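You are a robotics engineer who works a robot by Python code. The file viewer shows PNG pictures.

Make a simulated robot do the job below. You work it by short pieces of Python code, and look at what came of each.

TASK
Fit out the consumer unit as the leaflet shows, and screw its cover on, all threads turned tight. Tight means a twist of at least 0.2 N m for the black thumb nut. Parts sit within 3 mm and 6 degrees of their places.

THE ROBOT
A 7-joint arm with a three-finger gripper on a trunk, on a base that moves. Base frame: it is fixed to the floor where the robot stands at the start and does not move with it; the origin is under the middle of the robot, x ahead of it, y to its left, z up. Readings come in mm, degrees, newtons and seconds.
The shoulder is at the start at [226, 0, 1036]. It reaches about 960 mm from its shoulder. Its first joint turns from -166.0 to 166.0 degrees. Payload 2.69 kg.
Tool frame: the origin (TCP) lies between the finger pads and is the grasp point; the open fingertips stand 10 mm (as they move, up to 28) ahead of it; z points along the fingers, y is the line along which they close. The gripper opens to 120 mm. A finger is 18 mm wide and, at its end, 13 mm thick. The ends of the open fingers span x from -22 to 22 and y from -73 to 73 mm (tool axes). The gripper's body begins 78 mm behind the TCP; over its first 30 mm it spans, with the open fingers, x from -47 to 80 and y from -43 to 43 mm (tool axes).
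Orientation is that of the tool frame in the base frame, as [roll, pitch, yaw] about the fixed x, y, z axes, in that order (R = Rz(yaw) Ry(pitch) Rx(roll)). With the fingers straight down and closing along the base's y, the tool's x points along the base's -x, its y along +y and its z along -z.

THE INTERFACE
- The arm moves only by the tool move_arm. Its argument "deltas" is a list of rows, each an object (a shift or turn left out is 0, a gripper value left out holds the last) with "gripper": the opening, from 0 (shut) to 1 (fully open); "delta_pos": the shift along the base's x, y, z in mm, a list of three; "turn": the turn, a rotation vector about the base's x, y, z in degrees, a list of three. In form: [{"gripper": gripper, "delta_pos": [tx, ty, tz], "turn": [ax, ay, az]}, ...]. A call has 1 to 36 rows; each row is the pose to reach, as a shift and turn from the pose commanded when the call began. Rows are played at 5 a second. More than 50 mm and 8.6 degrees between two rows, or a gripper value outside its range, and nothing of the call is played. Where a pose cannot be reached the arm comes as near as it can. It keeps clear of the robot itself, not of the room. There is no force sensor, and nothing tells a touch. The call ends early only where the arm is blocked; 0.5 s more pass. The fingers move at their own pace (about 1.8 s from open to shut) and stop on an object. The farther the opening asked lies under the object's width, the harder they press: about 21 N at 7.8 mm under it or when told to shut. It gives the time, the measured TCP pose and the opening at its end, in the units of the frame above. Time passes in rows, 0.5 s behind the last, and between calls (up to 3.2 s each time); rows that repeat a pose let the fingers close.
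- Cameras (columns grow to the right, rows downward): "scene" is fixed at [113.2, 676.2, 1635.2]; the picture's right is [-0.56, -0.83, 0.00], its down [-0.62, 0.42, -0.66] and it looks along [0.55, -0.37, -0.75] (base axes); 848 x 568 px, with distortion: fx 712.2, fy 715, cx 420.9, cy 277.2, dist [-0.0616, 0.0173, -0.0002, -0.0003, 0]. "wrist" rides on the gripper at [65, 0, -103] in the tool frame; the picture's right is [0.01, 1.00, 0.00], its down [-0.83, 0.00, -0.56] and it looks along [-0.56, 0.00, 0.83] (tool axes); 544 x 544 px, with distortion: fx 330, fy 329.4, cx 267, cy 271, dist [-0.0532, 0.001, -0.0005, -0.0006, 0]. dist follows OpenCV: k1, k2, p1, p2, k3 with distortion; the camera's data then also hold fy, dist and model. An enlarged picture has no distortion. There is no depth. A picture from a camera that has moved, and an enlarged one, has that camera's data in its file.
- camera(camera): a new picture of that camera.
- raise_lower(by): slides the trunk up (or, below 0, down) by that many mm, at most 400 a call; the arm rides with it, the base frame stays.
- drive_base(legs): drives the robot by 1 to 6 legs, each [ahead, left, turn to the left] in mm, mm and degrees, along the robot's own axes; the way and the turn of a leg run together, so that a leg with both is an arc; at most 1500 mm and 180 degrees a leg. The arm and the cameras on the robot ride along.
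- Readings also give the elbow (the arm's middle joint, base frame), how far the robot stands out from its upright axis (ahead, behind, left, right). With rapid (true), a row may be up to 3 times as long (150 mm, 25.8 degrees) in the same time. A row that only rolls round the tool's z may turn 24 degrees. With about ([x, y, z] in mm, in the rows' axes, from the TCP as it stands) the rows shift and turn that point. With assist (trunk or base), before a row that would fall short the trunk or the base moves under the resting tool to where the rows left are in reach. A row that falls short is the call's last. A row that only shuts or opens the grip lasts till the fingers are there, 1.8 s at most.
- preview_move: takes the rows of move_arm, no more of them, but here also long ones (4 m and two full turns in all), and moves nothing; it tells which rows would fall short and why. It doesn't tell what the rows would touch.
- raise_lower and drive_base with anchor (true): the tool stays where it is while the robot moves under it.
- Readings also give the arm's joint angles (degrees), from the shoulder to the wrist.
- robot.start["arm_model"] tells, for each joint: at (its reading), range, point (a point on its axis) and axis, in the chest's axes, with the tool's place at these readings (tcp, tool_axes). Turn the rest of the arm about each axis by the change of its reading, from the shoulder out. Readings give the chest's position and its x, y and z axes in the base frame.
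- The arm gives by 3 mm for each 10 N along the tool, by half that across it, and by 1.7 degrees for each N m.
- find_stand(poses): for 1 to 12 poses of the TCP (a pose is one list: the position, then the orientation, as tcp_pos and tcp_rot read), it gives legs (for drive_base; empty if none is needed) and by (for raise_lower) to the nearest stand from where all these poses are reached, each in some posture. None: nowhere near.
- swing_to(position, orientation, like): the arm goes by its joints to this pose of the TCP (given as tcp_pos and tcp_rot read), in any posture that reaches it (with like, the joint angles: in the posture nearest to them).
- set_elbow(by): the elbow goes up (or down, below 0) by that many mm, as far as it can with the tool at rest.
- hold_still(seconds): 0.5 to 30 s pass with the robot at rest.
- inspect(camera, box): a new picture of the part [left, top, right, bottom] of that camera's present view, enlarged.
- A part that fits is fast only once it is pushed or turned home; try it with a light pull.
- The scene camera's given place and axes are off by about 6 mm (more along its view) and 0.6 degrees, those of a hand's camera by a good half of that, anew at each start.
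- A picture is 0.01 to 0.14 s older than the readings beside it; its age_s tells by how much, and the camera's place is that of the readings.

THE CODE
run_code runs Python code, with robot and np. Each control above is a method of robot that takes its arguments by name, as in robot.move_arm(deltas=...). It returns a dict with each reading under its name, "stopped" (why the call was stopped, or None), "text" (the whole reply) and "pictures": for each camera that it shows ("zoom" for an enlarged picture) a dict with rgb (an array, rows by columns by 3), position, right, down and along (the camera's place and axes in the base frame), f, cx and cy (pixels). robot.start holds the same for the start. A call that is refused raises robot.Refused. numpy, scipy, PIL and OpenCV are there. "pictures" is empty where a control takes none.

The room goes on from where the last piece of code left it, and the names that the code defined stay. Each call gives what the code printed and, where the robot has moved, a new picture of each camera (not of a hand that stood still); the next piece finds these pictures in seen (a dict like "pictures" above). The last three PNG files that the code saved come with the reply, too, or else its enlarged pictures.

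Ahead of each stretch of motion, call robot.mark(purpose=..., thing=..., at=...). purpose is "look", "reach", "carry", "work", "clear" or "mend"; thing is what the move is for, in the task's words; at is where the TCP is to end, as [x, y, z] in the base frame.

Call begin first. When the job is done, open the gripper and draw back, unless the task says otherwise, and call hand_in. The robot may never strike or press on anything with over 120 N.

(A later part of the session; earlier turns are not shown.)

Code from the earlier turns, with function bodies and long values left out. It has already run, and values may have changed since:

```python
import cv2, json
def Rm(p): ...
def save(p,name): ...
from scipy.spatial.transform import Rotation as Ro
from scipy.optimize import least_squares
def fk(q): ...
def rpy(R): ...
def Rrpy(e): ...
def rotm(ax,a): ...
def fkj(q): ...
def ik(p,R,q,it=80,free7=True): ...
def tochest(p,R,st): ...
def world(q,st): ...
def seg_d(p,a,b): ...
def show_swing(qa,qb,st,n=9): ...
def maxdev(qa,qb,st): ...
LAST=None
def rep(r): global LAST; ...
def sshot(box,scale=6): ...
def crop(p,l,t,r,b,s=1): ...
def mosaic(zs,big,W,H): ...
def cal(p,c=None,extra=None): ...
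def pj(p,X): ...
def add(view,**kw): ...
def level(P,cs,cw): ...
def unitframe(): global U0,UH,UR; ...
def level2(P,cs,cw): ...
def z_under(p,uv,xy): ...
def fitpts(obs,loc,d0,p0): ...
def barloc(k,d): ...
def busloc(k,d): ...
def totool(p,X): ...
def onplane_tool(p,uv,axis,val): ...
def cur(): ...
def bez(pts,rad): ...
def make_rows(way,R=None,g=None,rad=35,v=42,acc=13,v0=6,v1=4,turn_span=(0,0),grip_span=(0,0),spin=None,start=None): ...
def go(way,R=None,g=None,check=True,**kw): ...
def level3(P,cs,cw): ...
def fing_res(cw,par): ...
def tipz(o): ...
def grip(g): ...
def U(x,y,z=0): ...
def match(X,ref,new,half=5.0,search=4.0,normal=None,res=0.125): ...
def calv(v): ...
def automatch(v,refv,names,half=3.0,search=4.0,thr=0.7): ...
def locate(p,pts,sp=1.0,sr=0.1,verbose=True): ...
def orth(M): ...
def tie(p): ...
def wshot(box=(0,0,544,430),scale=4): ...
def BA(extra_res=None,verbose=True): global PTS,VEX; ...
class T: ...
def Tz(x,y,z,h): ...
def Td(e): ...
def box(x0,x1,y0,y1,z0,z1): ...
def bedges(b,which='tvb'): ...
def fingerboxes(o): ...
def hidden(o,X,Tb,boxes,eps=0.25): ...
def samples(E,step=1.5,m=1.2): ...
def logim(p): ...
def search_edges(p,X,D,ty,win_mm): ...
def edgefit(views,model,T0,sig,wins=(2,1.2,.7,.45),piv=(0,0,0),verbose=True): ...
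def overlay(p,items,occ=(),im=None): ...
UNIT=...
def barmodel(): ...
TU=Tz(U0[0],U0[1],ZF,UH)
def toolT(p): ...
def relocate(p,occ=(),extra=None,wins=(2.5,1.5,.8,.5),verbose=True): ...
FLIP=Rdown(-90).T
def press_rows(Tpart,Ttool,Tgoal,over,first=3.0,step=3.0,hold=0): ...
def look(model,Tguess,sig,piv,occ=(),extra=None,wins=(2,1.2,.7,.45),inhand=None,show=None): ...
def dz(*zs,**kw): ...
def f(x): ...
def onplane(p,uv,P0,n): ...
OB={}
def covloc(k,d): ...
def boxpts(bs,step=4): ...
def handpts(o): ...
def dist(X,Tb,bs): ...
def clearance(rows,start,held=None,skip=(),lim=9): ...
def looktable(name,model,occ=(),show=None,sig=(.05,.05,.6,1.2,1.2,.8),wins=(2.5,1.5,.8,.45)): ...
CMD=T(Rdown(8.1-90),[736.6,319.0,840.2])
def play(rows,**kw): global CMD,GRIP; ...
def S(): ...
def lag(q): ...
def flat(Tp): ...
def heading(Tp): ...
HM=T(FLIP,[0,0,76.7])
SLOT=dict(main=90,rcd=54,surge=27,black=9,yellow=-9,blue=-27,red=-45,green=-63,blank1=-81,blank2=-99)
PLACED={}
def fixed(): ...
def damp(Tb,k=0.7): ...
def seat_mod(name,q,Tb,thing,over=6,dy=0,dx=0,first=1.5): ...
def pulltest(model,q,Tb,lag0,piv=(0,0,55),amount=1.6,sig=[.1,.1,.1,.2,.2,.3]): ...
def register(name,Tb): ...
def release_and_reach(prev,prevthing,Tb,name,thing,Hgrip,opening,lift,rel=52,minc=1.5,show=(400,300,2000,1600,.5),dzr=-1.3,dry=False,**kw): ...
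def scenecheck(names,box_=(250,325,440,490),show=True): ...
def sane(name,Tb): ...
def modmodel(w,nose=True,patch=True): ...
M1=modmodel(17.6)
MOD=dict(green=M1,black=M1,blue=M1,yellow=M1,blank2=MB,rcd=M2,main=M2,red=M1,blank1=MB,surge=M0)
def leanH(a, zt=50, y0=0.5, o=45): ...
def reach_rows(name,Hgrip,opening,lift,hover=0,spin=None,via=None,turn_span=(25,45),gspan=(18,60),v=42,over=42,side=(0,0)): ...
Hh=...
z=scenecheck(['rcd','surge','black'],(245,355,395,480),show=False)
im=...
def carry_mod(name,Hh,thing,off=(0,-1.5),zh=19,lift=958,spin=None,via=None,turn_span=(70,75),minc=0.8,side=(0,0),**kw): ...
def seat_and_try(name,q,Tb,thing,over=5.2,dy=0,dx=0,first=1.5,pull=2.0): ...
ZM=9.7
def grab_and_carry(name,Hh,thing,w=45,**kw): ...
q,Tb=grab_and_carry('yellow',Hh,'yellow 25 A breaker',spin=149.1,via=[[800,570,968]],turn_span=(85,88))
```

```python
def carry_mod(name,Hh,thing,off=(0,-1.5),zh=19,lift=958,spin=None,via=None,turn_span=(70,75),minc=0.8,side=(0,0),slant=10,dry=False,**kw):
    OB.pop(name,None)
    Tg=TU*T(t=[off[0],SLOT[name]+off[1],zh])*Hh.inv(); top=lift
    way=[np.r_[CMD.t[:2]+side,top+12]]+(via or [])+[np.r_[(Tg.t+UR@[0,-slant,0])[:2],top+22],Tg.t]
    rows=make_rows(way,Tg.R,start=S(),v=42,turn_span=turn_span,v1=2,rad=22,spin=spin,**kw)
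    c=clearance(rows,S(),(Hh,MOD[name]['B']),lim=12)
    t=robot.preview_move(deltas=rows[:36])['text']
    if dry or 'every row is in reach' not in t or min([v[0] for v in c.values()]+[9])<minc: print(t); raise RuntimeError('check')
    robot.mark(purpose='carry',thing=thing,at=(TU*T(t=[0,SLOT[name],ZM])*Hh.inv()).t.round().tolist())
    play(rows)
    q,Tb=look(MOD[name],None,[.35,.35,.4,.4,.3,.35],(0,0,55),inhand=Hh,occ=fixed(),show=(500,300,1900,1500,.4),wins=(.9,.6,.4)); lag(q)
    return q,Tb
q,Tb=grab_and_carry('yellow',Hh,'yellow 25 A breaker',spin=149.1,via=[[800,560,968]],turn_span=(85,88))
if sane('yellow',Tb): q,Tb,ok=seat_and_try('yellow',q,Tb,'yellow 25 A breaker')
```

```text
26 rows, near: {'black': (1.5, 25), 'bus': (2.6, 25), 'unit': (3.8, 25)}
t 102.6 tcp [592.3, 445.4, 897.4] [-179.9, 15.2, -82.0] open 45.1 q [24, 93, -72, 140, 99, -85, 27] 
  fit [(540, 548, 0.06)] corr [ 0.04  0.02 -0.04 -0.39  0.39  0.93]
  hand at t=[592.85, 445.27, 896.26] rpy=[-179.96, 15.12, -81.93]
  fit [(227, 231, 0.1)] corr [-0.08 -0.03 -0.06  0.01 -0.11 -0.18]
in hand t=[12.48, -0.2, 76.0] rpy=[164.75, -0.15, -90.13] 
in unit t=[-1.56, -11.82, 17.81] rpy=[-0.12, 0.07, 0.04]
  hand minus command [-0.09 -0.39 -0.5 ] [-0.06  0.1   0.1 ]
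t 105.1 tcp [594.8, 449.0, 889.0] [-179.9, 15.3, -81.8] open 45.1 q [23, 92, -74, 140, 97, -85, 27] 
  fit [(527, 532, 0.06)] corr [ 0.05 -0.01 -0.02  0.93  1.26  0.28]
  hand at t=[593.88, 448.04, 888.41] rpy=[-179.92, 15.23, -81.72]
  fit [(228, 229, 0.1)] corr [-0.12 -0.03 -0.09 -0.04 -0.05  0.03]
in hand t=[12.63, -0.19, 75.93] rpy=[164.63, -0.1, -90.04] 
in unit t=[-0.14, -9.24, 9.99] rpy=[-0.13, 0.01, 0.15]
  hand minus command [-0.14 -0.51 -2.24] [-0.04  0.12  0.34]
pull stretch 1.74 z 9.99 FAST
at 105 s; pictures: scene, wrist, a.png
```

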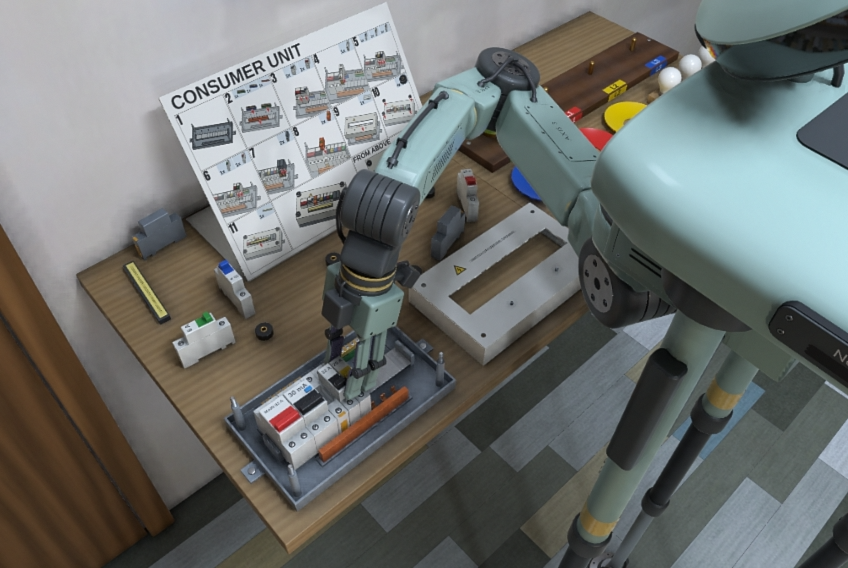

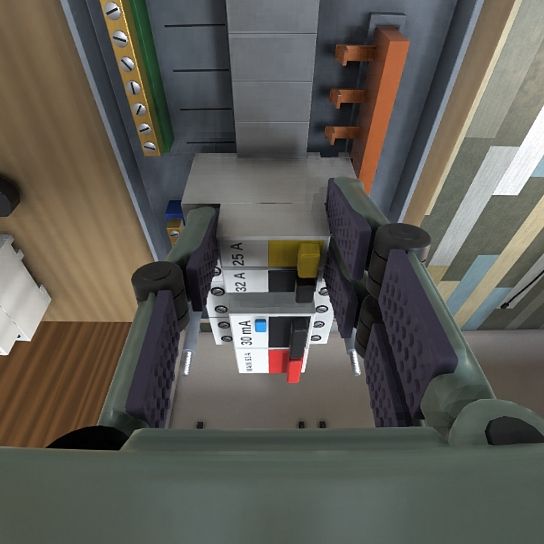

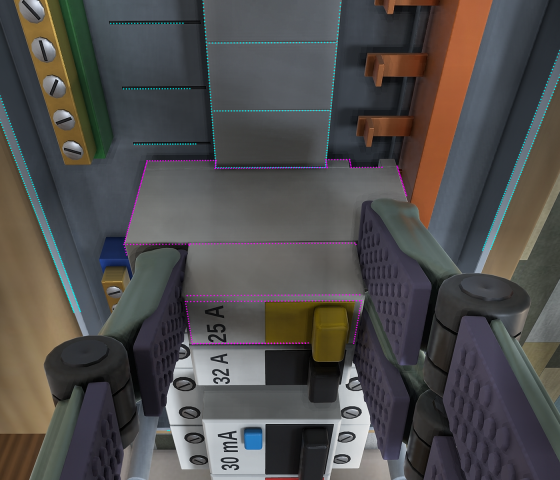

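```python
release_and_reach('yellow','yellow 25 A breaker',Tb,'blue','blue 20 A breaker',HM,55,950,over=60,turn_span=(45,55),spin=-182.5,dry=True)
print(robot.preview_move(deltas=reach_rows('blue',HM,55,950,over=60,turn_span=(45,55),spin=177.5)[0])['text'])
```

```text
28 rows, near: {'black': (0.0, 0), 'yellow': (0.0, 0), 'blue': (5.2, 27)}
would fall short: row 25, 26, 27, 28 (row 25: joint 6, 7 at its end (1 is at the shoulder); short by 3.0 mm and 17.0 degrees; another posture of the arm reaches the last pose; with assist the robot looks for a place from which the rows are in reach)
would fall short: row 24, 25, 26, 27, 28 (row 24: joint 7 at its end (1 is at the shoulder); short by 14.0 mm and 7.0 degrees; another posture of the arm reaches the last pose; with assist the robot looks for a place from which the rows are in reach)
at 105 s; pictures: scene, wrist
```

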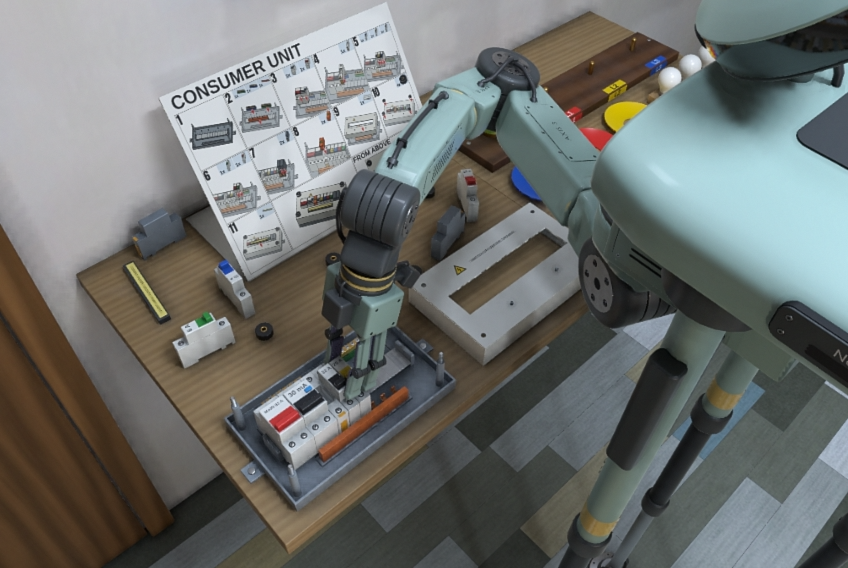

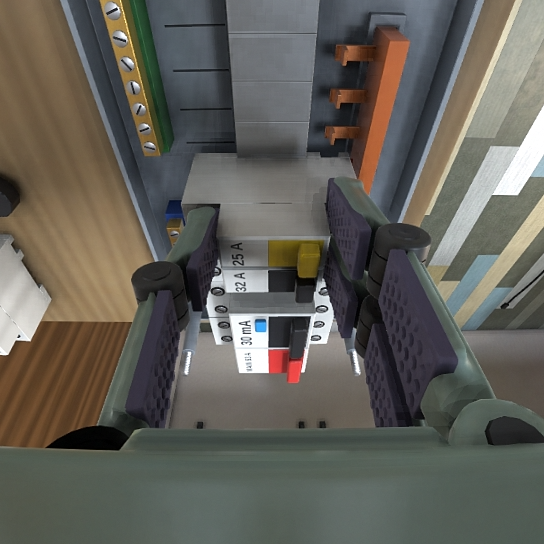

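```python
HMF=T(FLIP@rotm([0,0,1],np.pi),[0,0,76.9])
q,Hh=release_and_reach('yellow','yellow 25 A breaker',Tb,'blue','blue 20 A breaker',HMF,56,948,over=60,turn_span=(45,55),dzr=-1.7)
```

```text
t 105.8 tcp [596.2, 448.1, 889.4] [-180.0, 15.3, -82.3] open 51.9 q [23, 92, -74, 140, 97, -85, 27] 
12 rows, near: {'black': (3.3, 0), 'yellow': (3.4, 0), 'blue': (5.7, 11)}
every row is in reach
t 108.6 tcp [843.1, 506.4, 876.0] [179.8, -0.2, -84.4] open 56.0 q [11, 95, -83, 90, 95, -97, -9] 
  fit [(242, 249, 0.08)] corr [-0.01 -0.01  0.19 -0.3  -0.14 -0.07]
in hand t=[-0.66, -0.14, 77.49] rpy=[179.81, -0.09, 89.77] 
world t=[842.93, 507.23, 798.61] rpy=[-0.01, -0.01, -174.18]
  hand minus command [ 0.31 -0.24  0.52] [-0.19  0.08 -0.04]
at 109 s; pictures: scene, wrist, a.png
```

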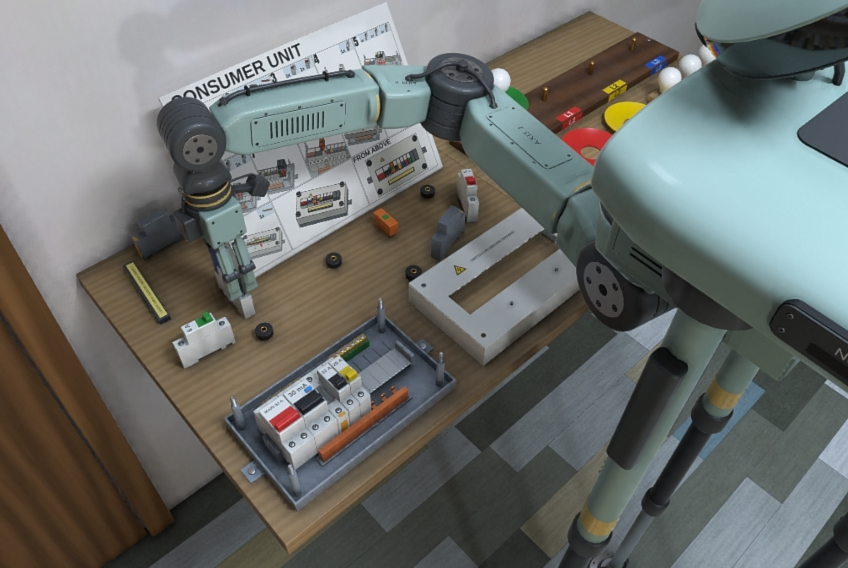

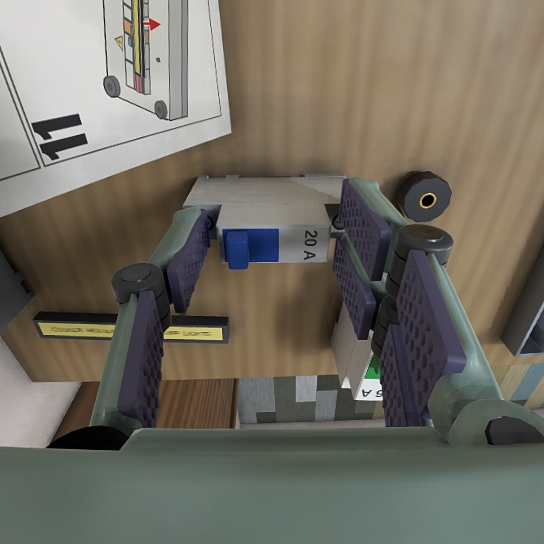

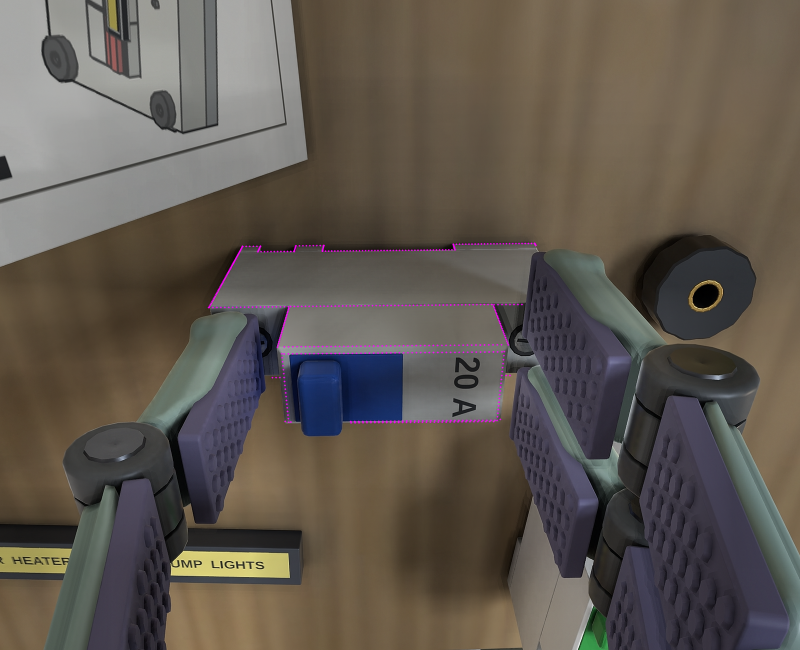

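```python
def extra_edges(names):
    E=[];Bx=[]
    for n in names:
        Tn=TU.inv()*PLACED[n]
        E+=[(tuple(Tn(a)),tuple(Tn(b)),t) for a,b,t in MOD[n]['E']]
    return dict(E=E,B=[])
q,Tb=grab_and_carry('blue',Hh,'blue 20 A breaker',off=(1.3,-2.4),spin=182.4,turn_span=(80,88),via=[[760,490,968]])
im=overlay(q,[(UNIT,TU,(0,255,255))]+[(MOD[n],PLACED[n],(255,255,0)) for n in('yellow','black')],fixed()+[(toolT(q),fingerboxes(45)),(Tb,M1['B'])]); im=overlay(q,[(M1,Tb,(255,0,255))],fixed()+[(toolT(q),fingerboxes(45))],im)
save(cv2.resize(im[100:1700,200:2200],None,fx=.6,fy=.6,interpolation=cv2.INTER_AREA),'a.png')
```

```text
t 109.6 tcp [843.1, 506.4, 876.2] [179.9, -0.2, -84.5] open 45.2 q [11, 95, -83, 90, 95, -97, -9] 
30 rows, near: {'yellow': (1.7, 29), 'bus': (4.6, 29), 'black': (7.5, 29), 'unit': (3.8, 29)}
would fall short: row 26, 27, 28, 29, 30 (row 26: joint 2, 7 at its end (1 is at the shoulder); short by 3.0 mm and 20.0 degrees; another posture of the arm reaches the last pose; with assist the robot looks for a place from which the rows are in reach)
Traceback (most recent call last):
  File "code63", line 8, in <module>
    q,Tb=grab_and_carry('blue',Hh,'blue 20 A breaker',off=(1.3,-2.4),spin=182.4,turn_span=(80,88),via=[[760,490,968]])
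         ~~~~~~~~~~~~~~^^^^^^^^^^^^^^^^^^^^^^^^^^^^^^^^^^^^^^^^^^^^^^^^^^^^^^^^^^^^^^^^^^^^^^^^^^^^^^^^^^^^^^^^^^^^^^^
  File "code59", line 29, in grab_and_carry
    return carry_mod(name,Hh,thing,**kw)
  File "code60", line 9, in carry_mod
    if dry or 'every row is in reach' not in t or min([v[0] for v in c.values()]+[9])<minc: print(t); raise RuntimeError('check')
                                                                                                      ^^^^^^^^^^^^^^^^^^^^^^^^^^^
RuntimeError: check
at 110 s; pictures: scene, wrist
```

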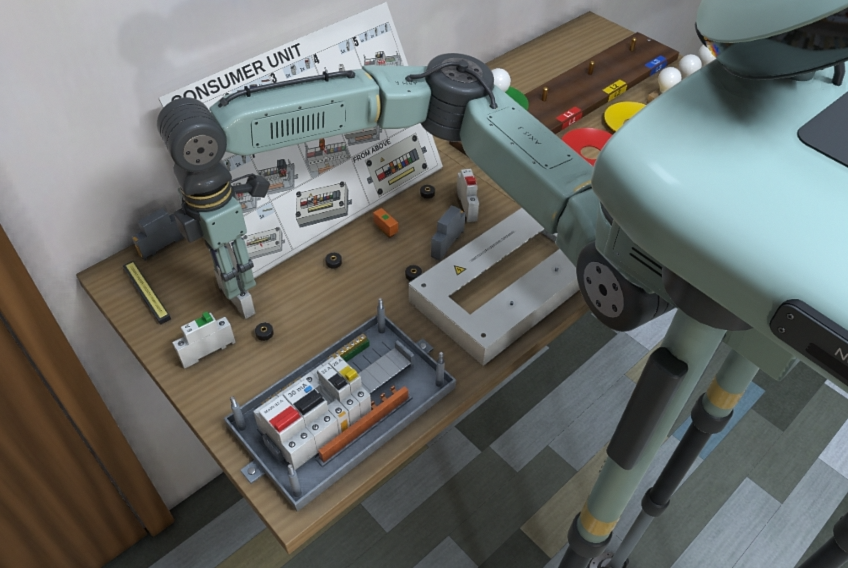

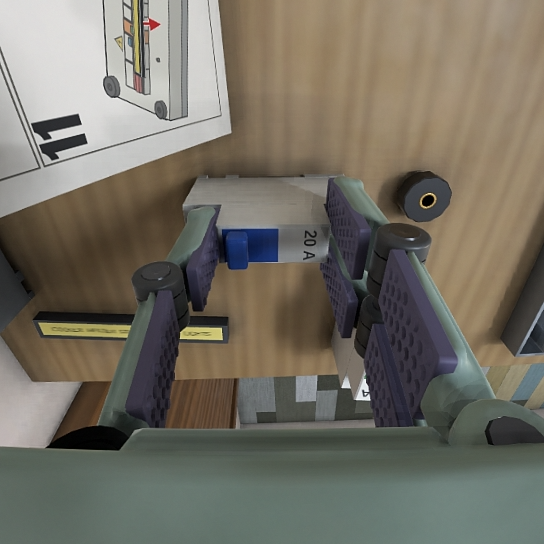

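```python
Hb=T(Hh.R,Hh.t+[0,-0.3-Hh([0,0,57])[1],0]); Tg=TU*T(t=[1.3,SLOT['blue']-2.4,18.5])*Hb.inv()
def pv(rows): 
    t=robot.preview_move(deltas=rows if len(rows)<=36 else [rows[i] for i in np.linspace(0,len(rows)-1,36).round().astype(int)])['text']; print(len(rows),t[:150]); return 'every row' in t
way=[np.r_[CMD.t[:2],962],[760,490,968],np.r_[(Tg.t+UR@[0,-10,0])[:2],972],Tg.t]
for sp in(182.4,-177.6):
  for ts in((80,88),(230,88),(300,75),(70,250)):
    print(sp,ts,end=' '); pv(make_rows(way,Tg.R,start=S(),v=42,turn_span=ts,v1=2,rad=22,spin=sp))
for sp in(140,150,160,170):
    print(sp,end=' '); pv(make_rows(way,rotm([0,0,1],np.radians(sp))@CMD.R,start=S(),v=42,turn_span=(80,88),v1=2,rad=22,spin=sp))
print(LAST['elbow'])
```

```text
182.4 (80, 88) 30 would fall short: row 26, 27, 28, 29, 30 (row 26: joint 2, 7 at its end (1 is at the shoulder); short by 3.0 mm and 20.0 degrees; another posture of t
182.4 (230, 88) 34 would fall short: row 30, 31, 32, 33, 34 (row 30: joint 2, 7 at its end (1 is at the shoulder); short by 3.0 mm and 20.0 degrees; another posture of t
182.4 (300, 75) 35 would fall short: row 31, 32, 33, 34, 35 (row 31: joint 2, 7 at its end (1 is at the shoulder); short by 1.0 mm and 21.0 degrees; another posture of t
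182.4 (70, 250) 34 would fall short: row 27, 28, 29, 30, 31, 32, 33, 34 (row 27: joint 2, 7 at its end (1 is at the shoulder); short by 28.0 mm and 0.0 degrees; another 
-177.6 (80, 88) 29 would fall short: row 24, 25, 26, 27, 28, 29 (row 24: joint 2, 7 at its end (1 is at the shoulder); short by 15.0 mm and 9.0 degrees; another posture 
-177.6 (230, 88) 33 would fall short: row 27, 28, 29, 30, 31, 32, 33 (row 27: joint 2, 7 at its end (1 is at the shoulder); short by 3.0 mm and 3.0 degrees; another postu
-177.6 (300, 75) 34 would fall short: row 29, 30, 31, 32, 33, 34 (row 29: joint 2, 7 at its end (1 is at the shoulder); short by 4.0 mm and 11.0 degrees; another posture 
-177.6 (70, 250) 33 would fall short: row 26, 27, 28, 29, 30, 31, 32, 33 (row 26: joint 2, 7 at its end (1 is at the shoulder); short by 22.0 mm and 1.0 degrees; another 
140 25 every row is in reach
150 26 every row is in reach
160 27 every row is in reach
170 28 every row is in reach
[784.3, 154.2, 1070.9]
at 110 s; pictures: scene, wrist
```

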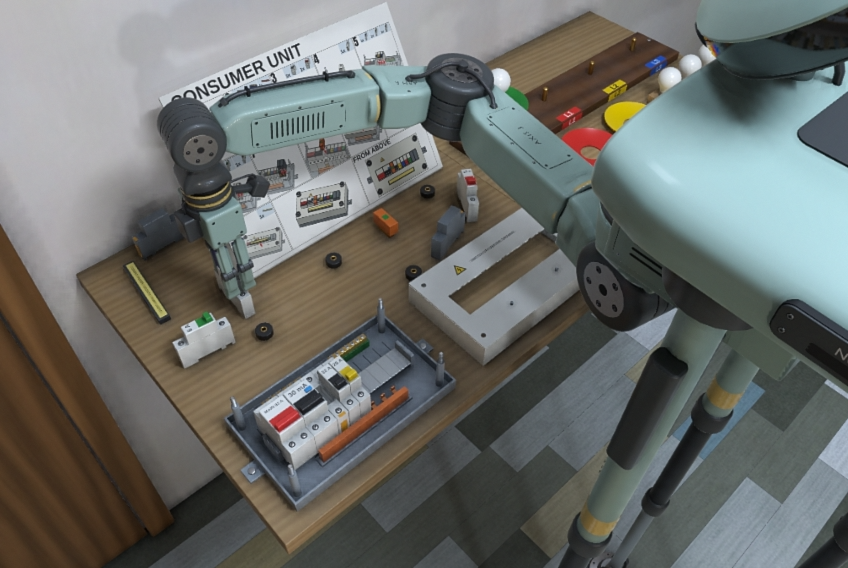

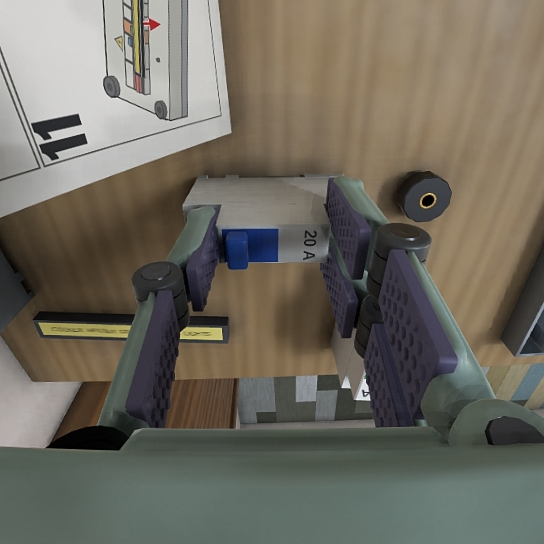

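```python
def chest():
    return T(np.array(LAST['chest axes']).T,LAST['chest position'])
def solve(Tt,qi,fix=None,w=None):
    Tc=chest().inv()*Tt
    def f(q):
        p,R,_,_=fkj(q); r=np.r_[p-Tc.t,Ro.from_matrix(R@Tc.R.T).as_rotvec()*200]
        return np.r_[r,(q[1]-fix)*1.0] if fix is not None else np.r_[r,(q-qi)*0.01]
    s=least_squares(f,np.array(qi,float)); return s.x,np.abs(s.fun[:6]).max()
def swing_rows(qa,qb,n=16):
    out=[]; T0=None
    for t in np.linspace(0,1,n+1):
        p,R,_,_=fkj(qa+(qb-qa)*t); Tt=chest()*T(R,p); T0=T0 or Tt
        out.append(dict(delta_pos=(Tt.t-T0.t).tolist(),turn=np.degrees(Ro.from_matrix(Tt.R@T0.R.T).as_rotvec()).tolist()))
    return out[1:],T0
qn=np.array(LAST['joint angles'])
Ta=T(CMD.R,np.r_[CMD.t[:2]+[-12,0],965]); Tb_=T(Tg.R,np.r_[(Tg.t+UR@[0,-10,0])[:2],972])
qa,e=solve(Ta,qn); print(qa.round(),e)
for q2 in(92,98,104):
    qb,e=solve(Tb_,[15,q2,-80,130,105,-90,-153],q2); print(qb.round(),round(e,2), solve(Tg,qb)[0].round())
qb,e=solve(Tb_,[15,98,-80,130,105,-90,-153],98)
rows,T0=swing_rows(qa,qb); print([ (T0.t+r['delta_pos']).round().tolist() for r in rows[1::3]]); clearance(rows,(T0.t,T0.R),(Hb,M1['B']),lim=40)
save(np.zeros((8,8,3),np.uint8),'n.png')
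```

```text
[  10.  102.  -77.   87.  101. -103.   -9.] 0.00022537917809303684
[  11.   92.  -60.  129.  111. -111. -148.] 0.0 [  12.   86.  -70.  133.  101. -107. -149.]
[  14.   98.  -63.  129.  114. -105. -151.] 0.0 [  14.   93.  -73.  133.  104. -100. -151.]
[  17.  104.  -65.  129.  116.  -99. -154.] 0.0 [  16.   99.  -76.  133.  106.  -94. -152.]
[[798.0, 508.0, 968.0], [749.0, 502.0, 973.0], [703.0, 489.0, 976.0], [661.0, 470.0, 977.0], [622.0, 446.0, 975.0]]
16 rows, near: {'green': (30.5, 3), 'rcd': (28.0, 11), 'black': (15.2, 13), 'yellow': (13.3, 14)}
at 110 s; pictures: n.png
```

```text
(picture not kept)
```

```python
def swing(Tt,like):
    global CMD
    r=rep(robot.swing_to(position=Tt.t.tolist(),orientation=rpy(Tt.R).tolist(),like=[float(x) for x in like]))
    CMD=T(Tt.R,Tt.t)
    err=np.linalg.norm(np.array(r['tcp_pos'])-Tt.t); ang=np.degrees(Ro.from_matrix(Rrpy(r['tcp_rot'])@Tt.R.T).magnitude())
    assert not r['stopped'] and err<3.5 and ang<1,(err,ang)
robot.mark(purpose='carry',thing='blue 20 A breaker',at=(TU*T(t=[0,SLOT['blue'],ZM])*Hb.inv()).t.round().tolist())
play(make_rows([np.r_[CMD.t[:2],930],Ta.t],start=S(),v=36,v1=14))
Tb_.t[2]=976; swing(Tb_,qb)
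rows=make_rows([Tg.t],Tg.R,start=S(),v=26,v1=2,v0=10); c=clearance(rows,S(),(Hb,M1['B']))
assert pv(rows) and min(v[0] for v in c.values())>1
play(rows)
q,Tb=look(M1,None,[.35,.35,.4,.4,.3,.35],(0,0,55),inhand=Hb,occ=fixed(),wins=(.9,.6,.4)); lag(q)
im=overlay(q,[(UNIT,TU,(0,255,255))]+[(MOD[n],PLACED[n],(255,255,0)) for n in('yellow','black')],fixed()+[(toolT(q),fingerboxes(45)),(Tb,M1['B'])]); im=overlay(q,[(M1,Tb,(255,0,255))],fixed()+[(toolT(q),fingerboxes(45))],im)
save(cv2.resize(im[100:1700,200:2200],None,fx=.55,fy=.55,interpolation=cv2.INTER_AREA),'a.png')
```

```text
t 111.1 tcp [831.4, 507.0, 966.0] [179.9, -0.2, -84.5] open 45.2 q [10, 103, -79, 87, 103, -102, -9] 
t 114.4 tcp [599.0, 426.5, 976.8] [179.8, -0.2, 98.1] open 45.2 q [12, 96, -60, 129, 114, -109, -150] 
5 rows, near: {'yellow': (1.7, 4), 'bus': (4.6, 4), 'black': (7.5, 4), 'unit': (3.8, 4)}
5 every row is in reach
t 115.7 tcp [596.9, 436.3, 898.2] [179.9, -0.2, 98.0] open 45.2 q [15, 97, -74, 133, 106, -96, -151] 
  fit [(394, 492, 0.08)] corr [-0.08  0.01  0.04  0.05 -0.58 -0.47]
  hand at t=[595.65, 436.87, 898.46] rpy=[179.84, -0.27, 97.97]
  fit [(120, 123, 0.09)] corr [ 0.06 -0.08 -0.04 -0.01 -0.1  -0.06]
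in hand t=[-0.7, -0.32, 77.54] rpy=[179.87, -0.01, 89.81] 
in unit t=[-0.35, -28.64, 19.09] rpy=[0.14, -0.15, -0.02]
  hand minus command [-1.9   0.43  0.64] [ 0.09 -0.06  0.02]
at 116 s; pictures: scene, wrist, a.png
```

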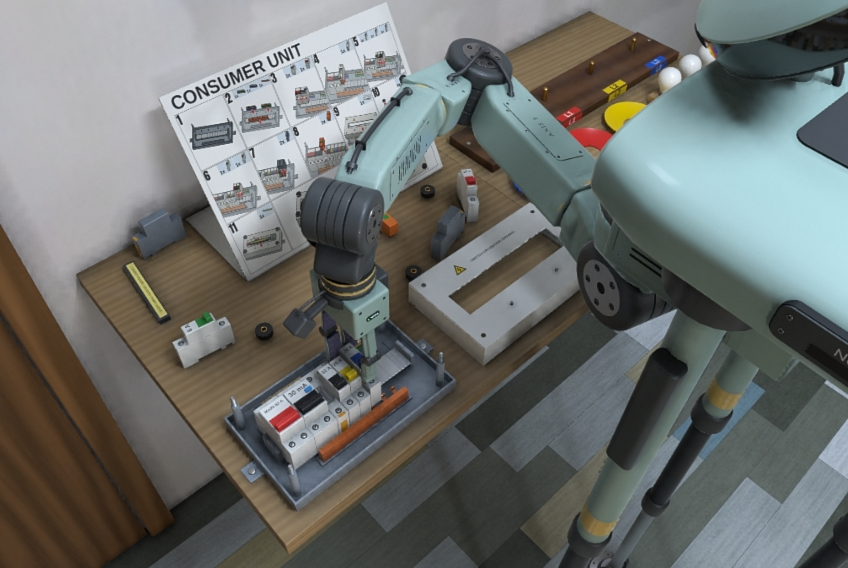

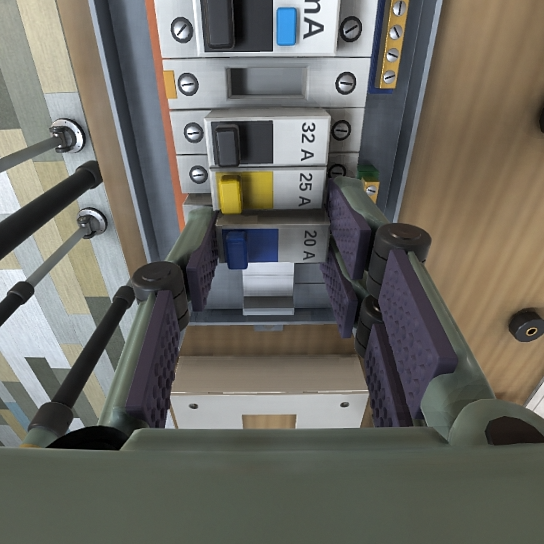

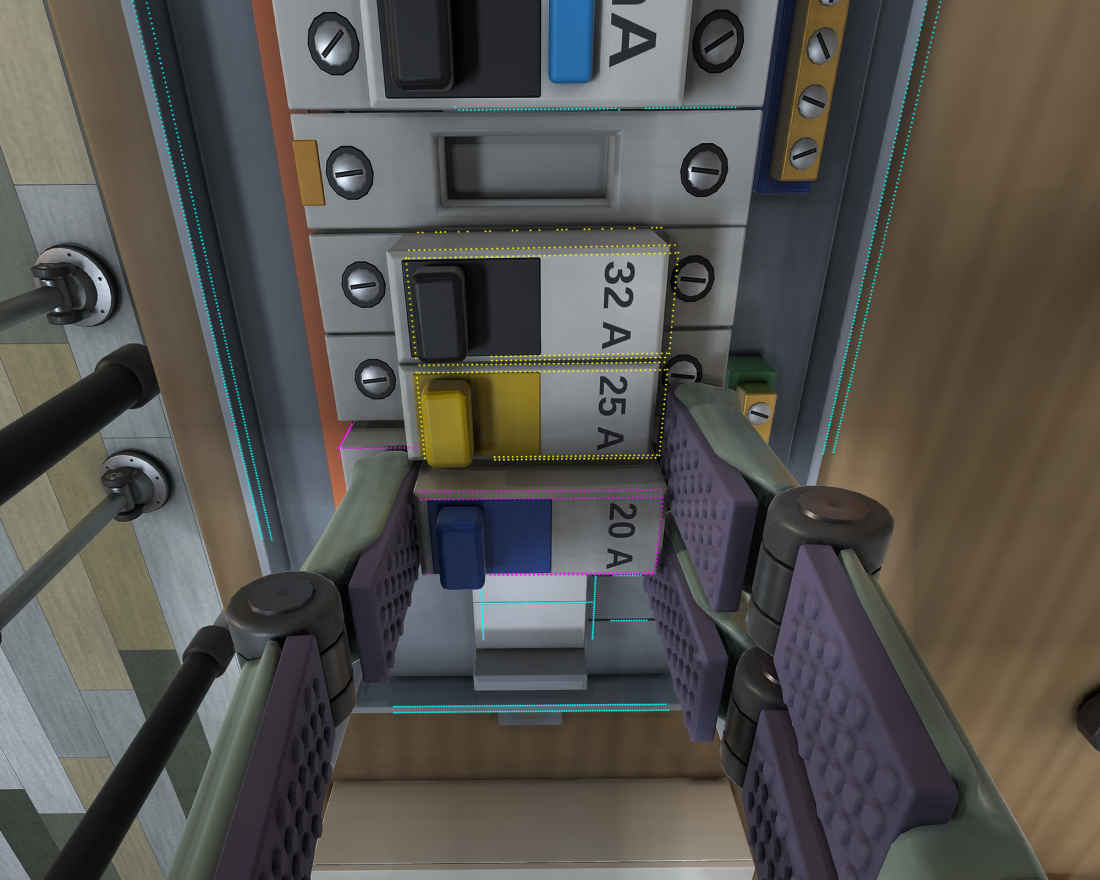

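```python
def circle(cx,cy,z,r,n=12,t=0):
    a=np.linspace(0,2*np.pi,n+1); P=[(cx+r*np.cos(x),cy+r*np.sin(x),z) for x in a]; return [(P[i],P[i+1],t) for i in range(n)]
def samples(E,step=1.5,m=1.2):
    P=[];D=[];ty=[];ei=[]
    for k,(a,b,t) in enumerate(E):
        a=np.array(a,float);b=np.array(b,float);L_=np.linalg.norm(b-a)
        ss=[L_/2] if L_<2*m+0.3 else np.linspace(m,L_-m,max(2,int((L_-2*m)/step)))
        for s in ss: P.append(a+(b-a)*s/L_);D.append((b-a)/L_);ty.append(t);ei.append(k)
    return np.array(P),np.array(D),np.array(ty),np.array(ei)
def relocate(p,occ=(),extra=None,wins=(1.6,1,.7,.45),verbose=True,starts=None):
    q=cal(p); o=[(toolT(q),fingerboxes(p['open']))]+list(occ)
    model=UNIT if extra is None else dict(B=UNIT['B']+extra['B'],E=UNIT['E']+extra['E'])
    best=None; piv=TU.inv()(q['tcp'])
    for dx,dy in starts or [(0,0)]:
        Tf=edgefit([(q,o)],model,TU*T(t=[dx,dy,0]),[.1,.1,.15,1.2,1.2,.8],wins,piv=piv,verbose=False)
        r=np.concatenate(edgefit.last[1]); sc=int((np.abs(r)<.2).sum())
        if starts: print('   start',dx,dy,'inliers',sc,'of',edgefit.last[0][0][6],((TU.inv()*Tf)(piv)-piv).round(2))
        if best is None or sc>best[0]: best=(sc,Tf,edgefit.last[0][0][6])
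    C_=TU*best[1].inv(); q['position']=C_(q['position']); q['right'],q['down'],q['along']=Rm(q)@C_.R.T; q['tcp']=C_(q['tcp']); q['R']=C_.R@q['R']
    if verbose: print('  hand at',toolT(q),'inliers',best[0],'of',best[2])
    return q
def look(model,Tguess,sig,piv,occ=(),extra=None,wins=(2,1.2,.7,.45),inhand=None,show=None,starts=None):
    V=wshot((0,0,544,430),4)
    g=Tguess if inhand is None else toolT(cal(V))*inhand
    q=relocate(V,[(g,model['B'])]+list(occ),extra,starts=starts)
    if inhand is not None: g=toolT(q)*inhand
    fo=[(toolT(q),fingerboxes(V['open']))]+list(occ)
    Tp=edgefit([(q,fo)],model,g,sig,wins,piv)
    print('in hand',toolT(q).inv()*Tp,'\nin unit',TU.inv()*Tp)
    if show:
        im=overlay(q,[(UNIT,TU,(0,255,255))],fo+[(Tp,model['B'])])
        for n in list(PLACED)[-2:]: im=overlay(q,[(MOD[n],PLACED[n],(255,255,0))],[x for x in fo if x is not OB[n]]+[(Tp,model['B'])],im)
        im=overlay(q,[(model,Tp,(255,0,255))],fo,im)
        l,t,r,b,s=show; save(cv2.resize(im[t:b,l:r],None,fx=s,fy=s,interpolation=cv2.INTER_AREA),'a.png')
    return q,Tp
q,Tb=look(M1,None,[.35,.35,.4,.4,.3,.35],(0,0,55),inhand=Hb,occ=fixed(),wins=(.9,.6,.4),starts=[(0,0),(-2.7,0),(2.7,0)],show=(400,100,2000,1500,.6)); lag(q)
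```

```text
start 0 0 inliers 329 of 492 [ 0.08 -0.54 -0.5 ]
   start -2.7 0 inliers 473 of 497 [-2.57 -0.55 -0.51]
   start 2.7 0 inliers 286 of 497 [ 3.34 -1.66 -2.02]
  hand at t=[598.25, 437.21, 898.5] rpy=[179.85, -0.29, 97.95] inliers 473 of 497
  fit [(123, 124, 0.09)] corr [ 0.07 -0.08 -0.02 -0.   -0.08 -0.02]
in hand t=[-0.67, -0.31, 77.51] rpy=[179.88, -0.01, 89.79] 
in unit t=[2.27, -28.61, 19.16] rpy=[0.17, -0.15, -0.02]
  hand minus command [0.7  0.77 0.68] [ 0.11 -0.05 -0.  ]
at 116 s; pictures: a.png
```

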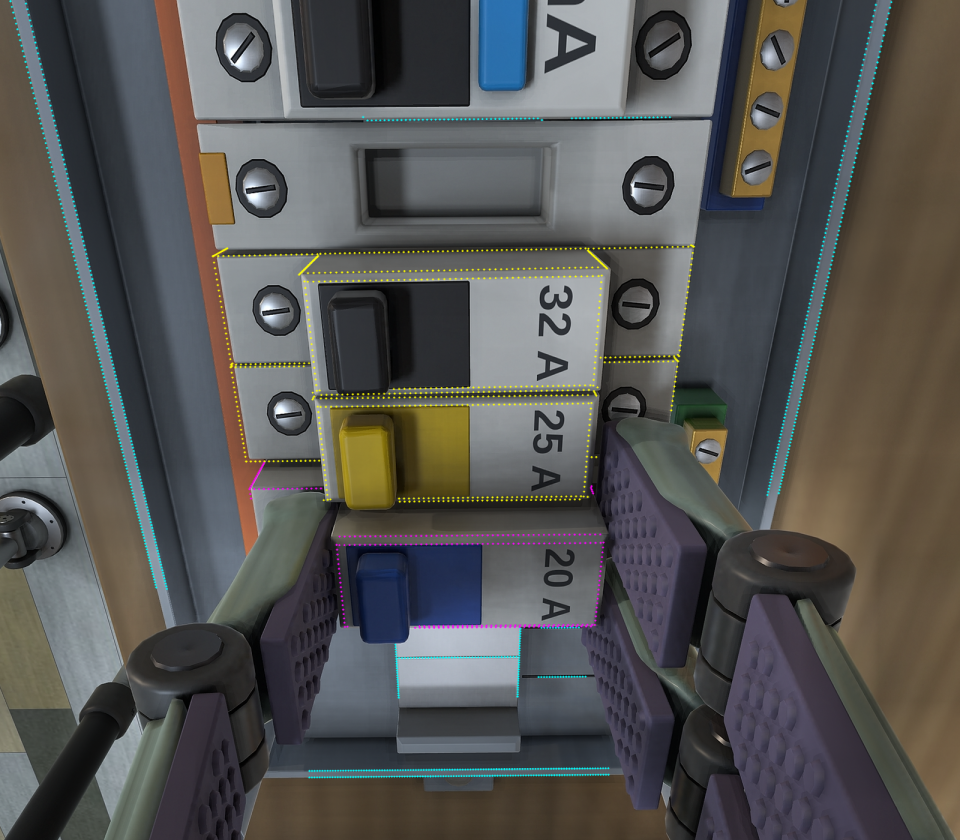

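```python
def seat_and_try(name,q,Tb,thing,over=5.2,dy=0,dx=0,first=1.5,pull=2.0,starts=None):
    Hh=toolT(q).inv()*Tb
    robot.mark(purpose='work',thing=thing,at=(TU*T(t=[0,SLOT[name],ZM])*Hh.inv()).t.round().tolist())
    rows=press_rows(damp(Tb,0.7),toolT(q),TU*T(t=[dx,SLOT[name]+dy,ZM]),over,first=first,step=2.6,hold=1)
    d=np.array(rows[0]['delta_pos'])@UR; rows[0]['delta_pos']=(UR@(d*[1,0.3,1])).tolist()
    e=rows[-1]; rows+=[dict(e,delta_pos=(np.array(e['delta_pos'])+[0,0,z]).tolist()) for z in(over*.6,over,over+pull,over+pull)]
    l0=(q['tcp']-CMD.t)[2]; play(rows)
    q,Tb=look(MOD[name],None,[.3,.3,.3,.3,.3,.3],(0,0,55),inhand=Hh,occ=fixed(),show=(500,300,1900,1500,.4),wins=(.7,.5,.4),starts=starts); lag(q)
    held=l0-(q['tcp']-CMD.t)[2]; zz=(TU.inv()*Tb).t[2]; ok=held>1.1 and abs(zz-ZM)<0.8
    print('pull stretch',round(held,2),'z',round(zz,2),'FAST' if ok else 'NOT SURE'); return q,Tb,ok
qblue=q
q,Tb,ok=seat_and_try('blue',q,Tb,'blue 20 A breaker',dy=-0.1,starts=[(-2.6,0),(0,0)])
```

```text
t 118.4 tcp [596.5, 437.9, 890.8] [179.9, -0.2, 98.1] open 45.2 q [15, 96, -76, 134, 104, -96, -151] 
   start -2.6 0 inliers 317 of 492 [-1.92 -0.75 -1.8 ]
   start 0 0 inliers 469 of 488 [-0.59 -0.56  1.16]
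  hand at t=[596.22, 438.28, 889.21] rpy=[179.88, -0.34, 98.04] inliers 469 of 488
  fit [(106, 106, 0.11)] corr [ 0.16 -0.07 -0.15 -0.01  0.01 -0.05]
in hand t=[-0.51, -0.25, 77.56] rpy=[-179.96, 0.07, 89.94] 
in unit t=[0.43, -27.05, 9.82] rpy=[0.38, -0.19, -0.08]
  hand minus command [ 1.02  0.47 -1.15] [ 0.29 -0.1   0.07]
pull stretch 1.83 z 9.82 FAST
at 118 s; pictures: scene, wrist, a.png
```

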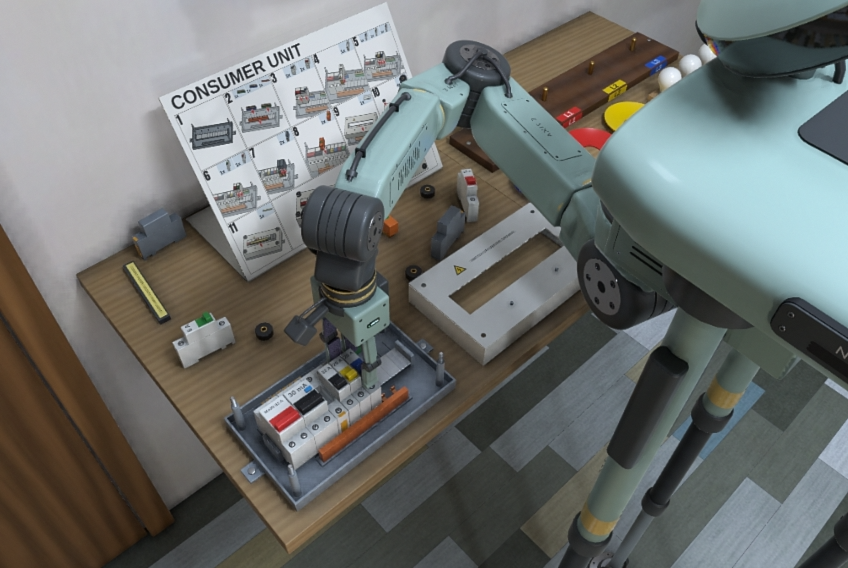

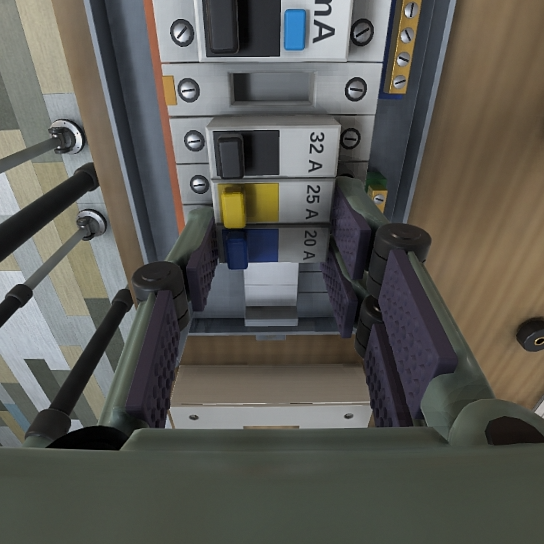

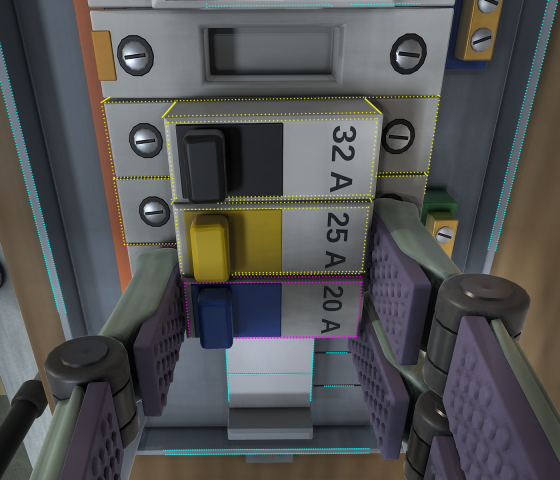

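```python
_look=look
def look(model,Tguess,sig,piv,occ=(),extra=None,wins=(2,1.2,.7,.45),inhand=None,show=None,starts=None,V=None):
    V=V or wshot((0,0,544,430),4)
    g=Tguess if inhand is None else toolT(cal(V))*inhand
    d=(V['tcp']-CMD.t)@UR
    q=relocate(V,[(g,model['B'])]+list(occ),extra,starts=starts or ([(0,0),(d[0],d[1])] if np.linalg.norm(d[:2])>0.8 else None))
    if inhand is not None: g=toolT(q)*inhand
    fo=[(toolT(q),fingerboxes(V['open']))]+list(occ)
    Tp=edgefit([(q,fo)],model,g,sig,wins,piv)
    print('in hand',toolT(q).inv()*Tp,'\nin unit',TU.inv()*Tp)
    im=overlay(q,[(UNIT,TU,(0,255,255))],fo+[(Tp,model['B'])])
    for n in list(PLACED)[-2:]: im=overlay(q,[(MOD[n],PLACED[n],(255,255,0))],[x for x in fo if x is not OB[n]]+[(Tp,model['B'])],im)
    im=overlay(q,[(model,Tp,(255,0,255))],fo,im)
    l,t,r,b,s=show or (500,300,1900,1500,.25); save(cv2.resize(im[t:b,l:r],None,fx=s,fy=s,interpolation=cv2.INTER_AREA),'a.png')
    return q,Tp
HM=T(FLIP,[0,0,76.9])
q,Hh=release_and_reach('blue','blue 20 A breaker',Tb,'red','red 10 A breaker',HM,57,945,over=60,turn_span=(45,50),dzr=-1.7,spin=-211,show=(400,300,2000,1600,.4))
```

```text
t 119.1 tcp [595.6, 438.5, 889.1] [179.9, -0.2, 98.1] open 51.2 q [15, 96, -76, 134, 104, -96, -151] 
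32 rows, near: {'black': (6.4, 0), 'yellow': (3.1, 0), 'blue': (2.5, 0), 'red': (6.2, 31)}
would fall short: row 25 (row 25: joint 6, 7 at its end (1 is at the shoulder); short by 11.0 mm and 212.0 degrees; another posture of the arm reaches the last pose; with assist the robot looks for a place from which the rows are in reach)
Traceback (most recent call last):
  File "code69", line 18, in <module>
    q,Hh=release_and_reach('blue','blue 20 A breaker',Tb,'red','red 10 A breaker',HM,57,945,over=60,turn_span=(45,50),dzr=-1.7,spin=-211,show=(400,300,2000,1600,.4))
         ~~~~~~~~~~~~~~~~~^^^^^^^^^^^^^^^^^^^^^^^^^^^^^^^^^^^^^^^^^^^^^^^^^^^^^^^^^^^^^^^^^^^^^^^^^^^^^^^^^^^^^^^^^^^^^^^^^^^^^^^^^^^^^^^^^^^^^^^^^^^^^^^^^^^^^^^^^^^
  File "code48", line 14, in release_and_reach
    raise RuntimeError('check')
RuntimeError: check
at 119 s; pictures: scene, wrist
```

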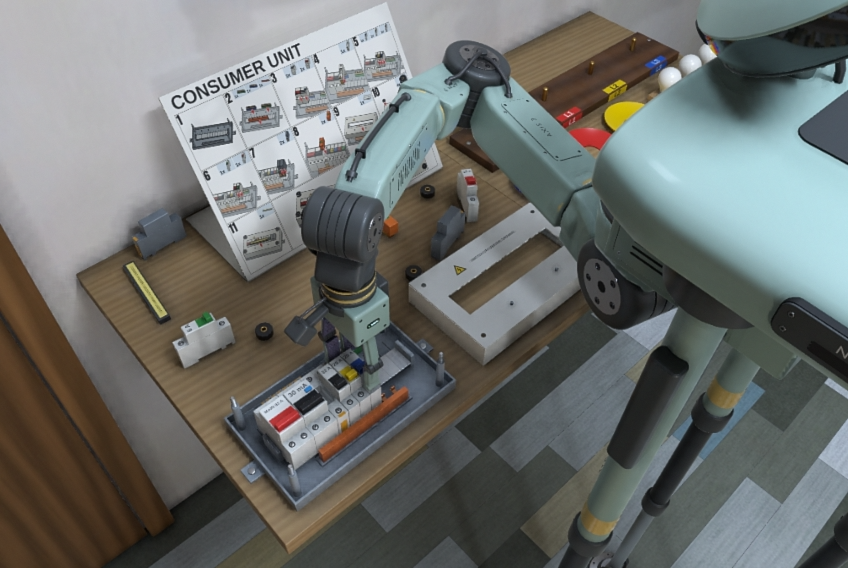

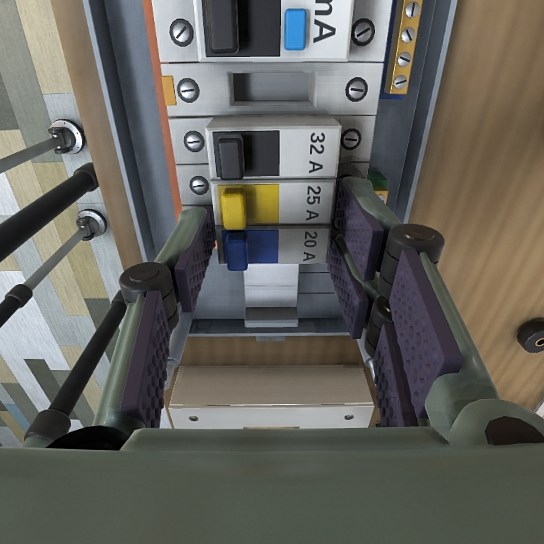

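```python
_mk=make_rows
def unwrap(rows):
    prev=np.zeros(3)
    for r in rows:
        v=np.array(r.get('turn',[0,0,0.])); n=np.linalg.norm(v)
        if n>1e-6:
            alt=v/n*(n-360)
            if np.linalg.norm(alt-prev)<np.linalg.norm(v-prev): v=alt
        r['turn']=v.round(3).tolist(); prev=v
    return rows
def make_rows(*a,**k): return unwrap(_mk(*a,**k))
def reach(name,thing,Hgrip,opening,lift,minc=1.5,show=(400,300,2000,1600,.4),**kw):
    rows,Tg=reach_rows(name,Hgrip,opening,lift,**kw); c=clearance(rows,S(),lim=9)
    assert pv(rows) and min([v[0] for v in c.values()]+[9])>minc
    robot.mark(purpose='reach',thing=thing,at=Tg.t.round().tolist())
    play(rows); q,Hh=looktable(name,MOD[name],show=show); lag(q); return q,Hh
q,Hh=reach('red','red 10 A breaker',HM,57,945,over=60,turn_span=(45,50),spin=-211)
z=scenecheck(['black','yellow','blue'],(245,345,410,480))
```

```text
32 rows, near: {'black': (6.4, 0), 'yellow': (3.1, 0), 'blue': (2.5, 0), 'red': (6.2, 31)}
32 every row is in reach
t 125.8 tcp [820.4, 87.6, 875.2] [179.8, 0.0, -113.1] open 56.4 q [78, 104, -85, 122, 105, -86, -16] 
  fit [(251, 253, 0.09)] corr [ 0.02  0.01  0.18  1.16  0.59 -1.6 ]
in hand t=[0.66, -1.77, 77.99] rpy=[179.97, 0.18, -90.3] 
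world t=[821.24, 86.61, 797.08] rpy=[0.02, 0.01, -22.76]
  hand minus command [ 0.14  1.25 -0.51] [ 0.11  0.16 -0.12]
black t=[0.01, 9.1, 10.35] rpy=[0.02, 0.05, 0.3]
yellow t=[0.01, -8.89, 10.31] rpy=[0.02, 0.04, 0.15]
blue t=[-0.01, -27.06, 9.28] rpy=[0.02, -0.03, -0.17]
at 126 s; pictures: scene, wrist, a.png, b.png
```

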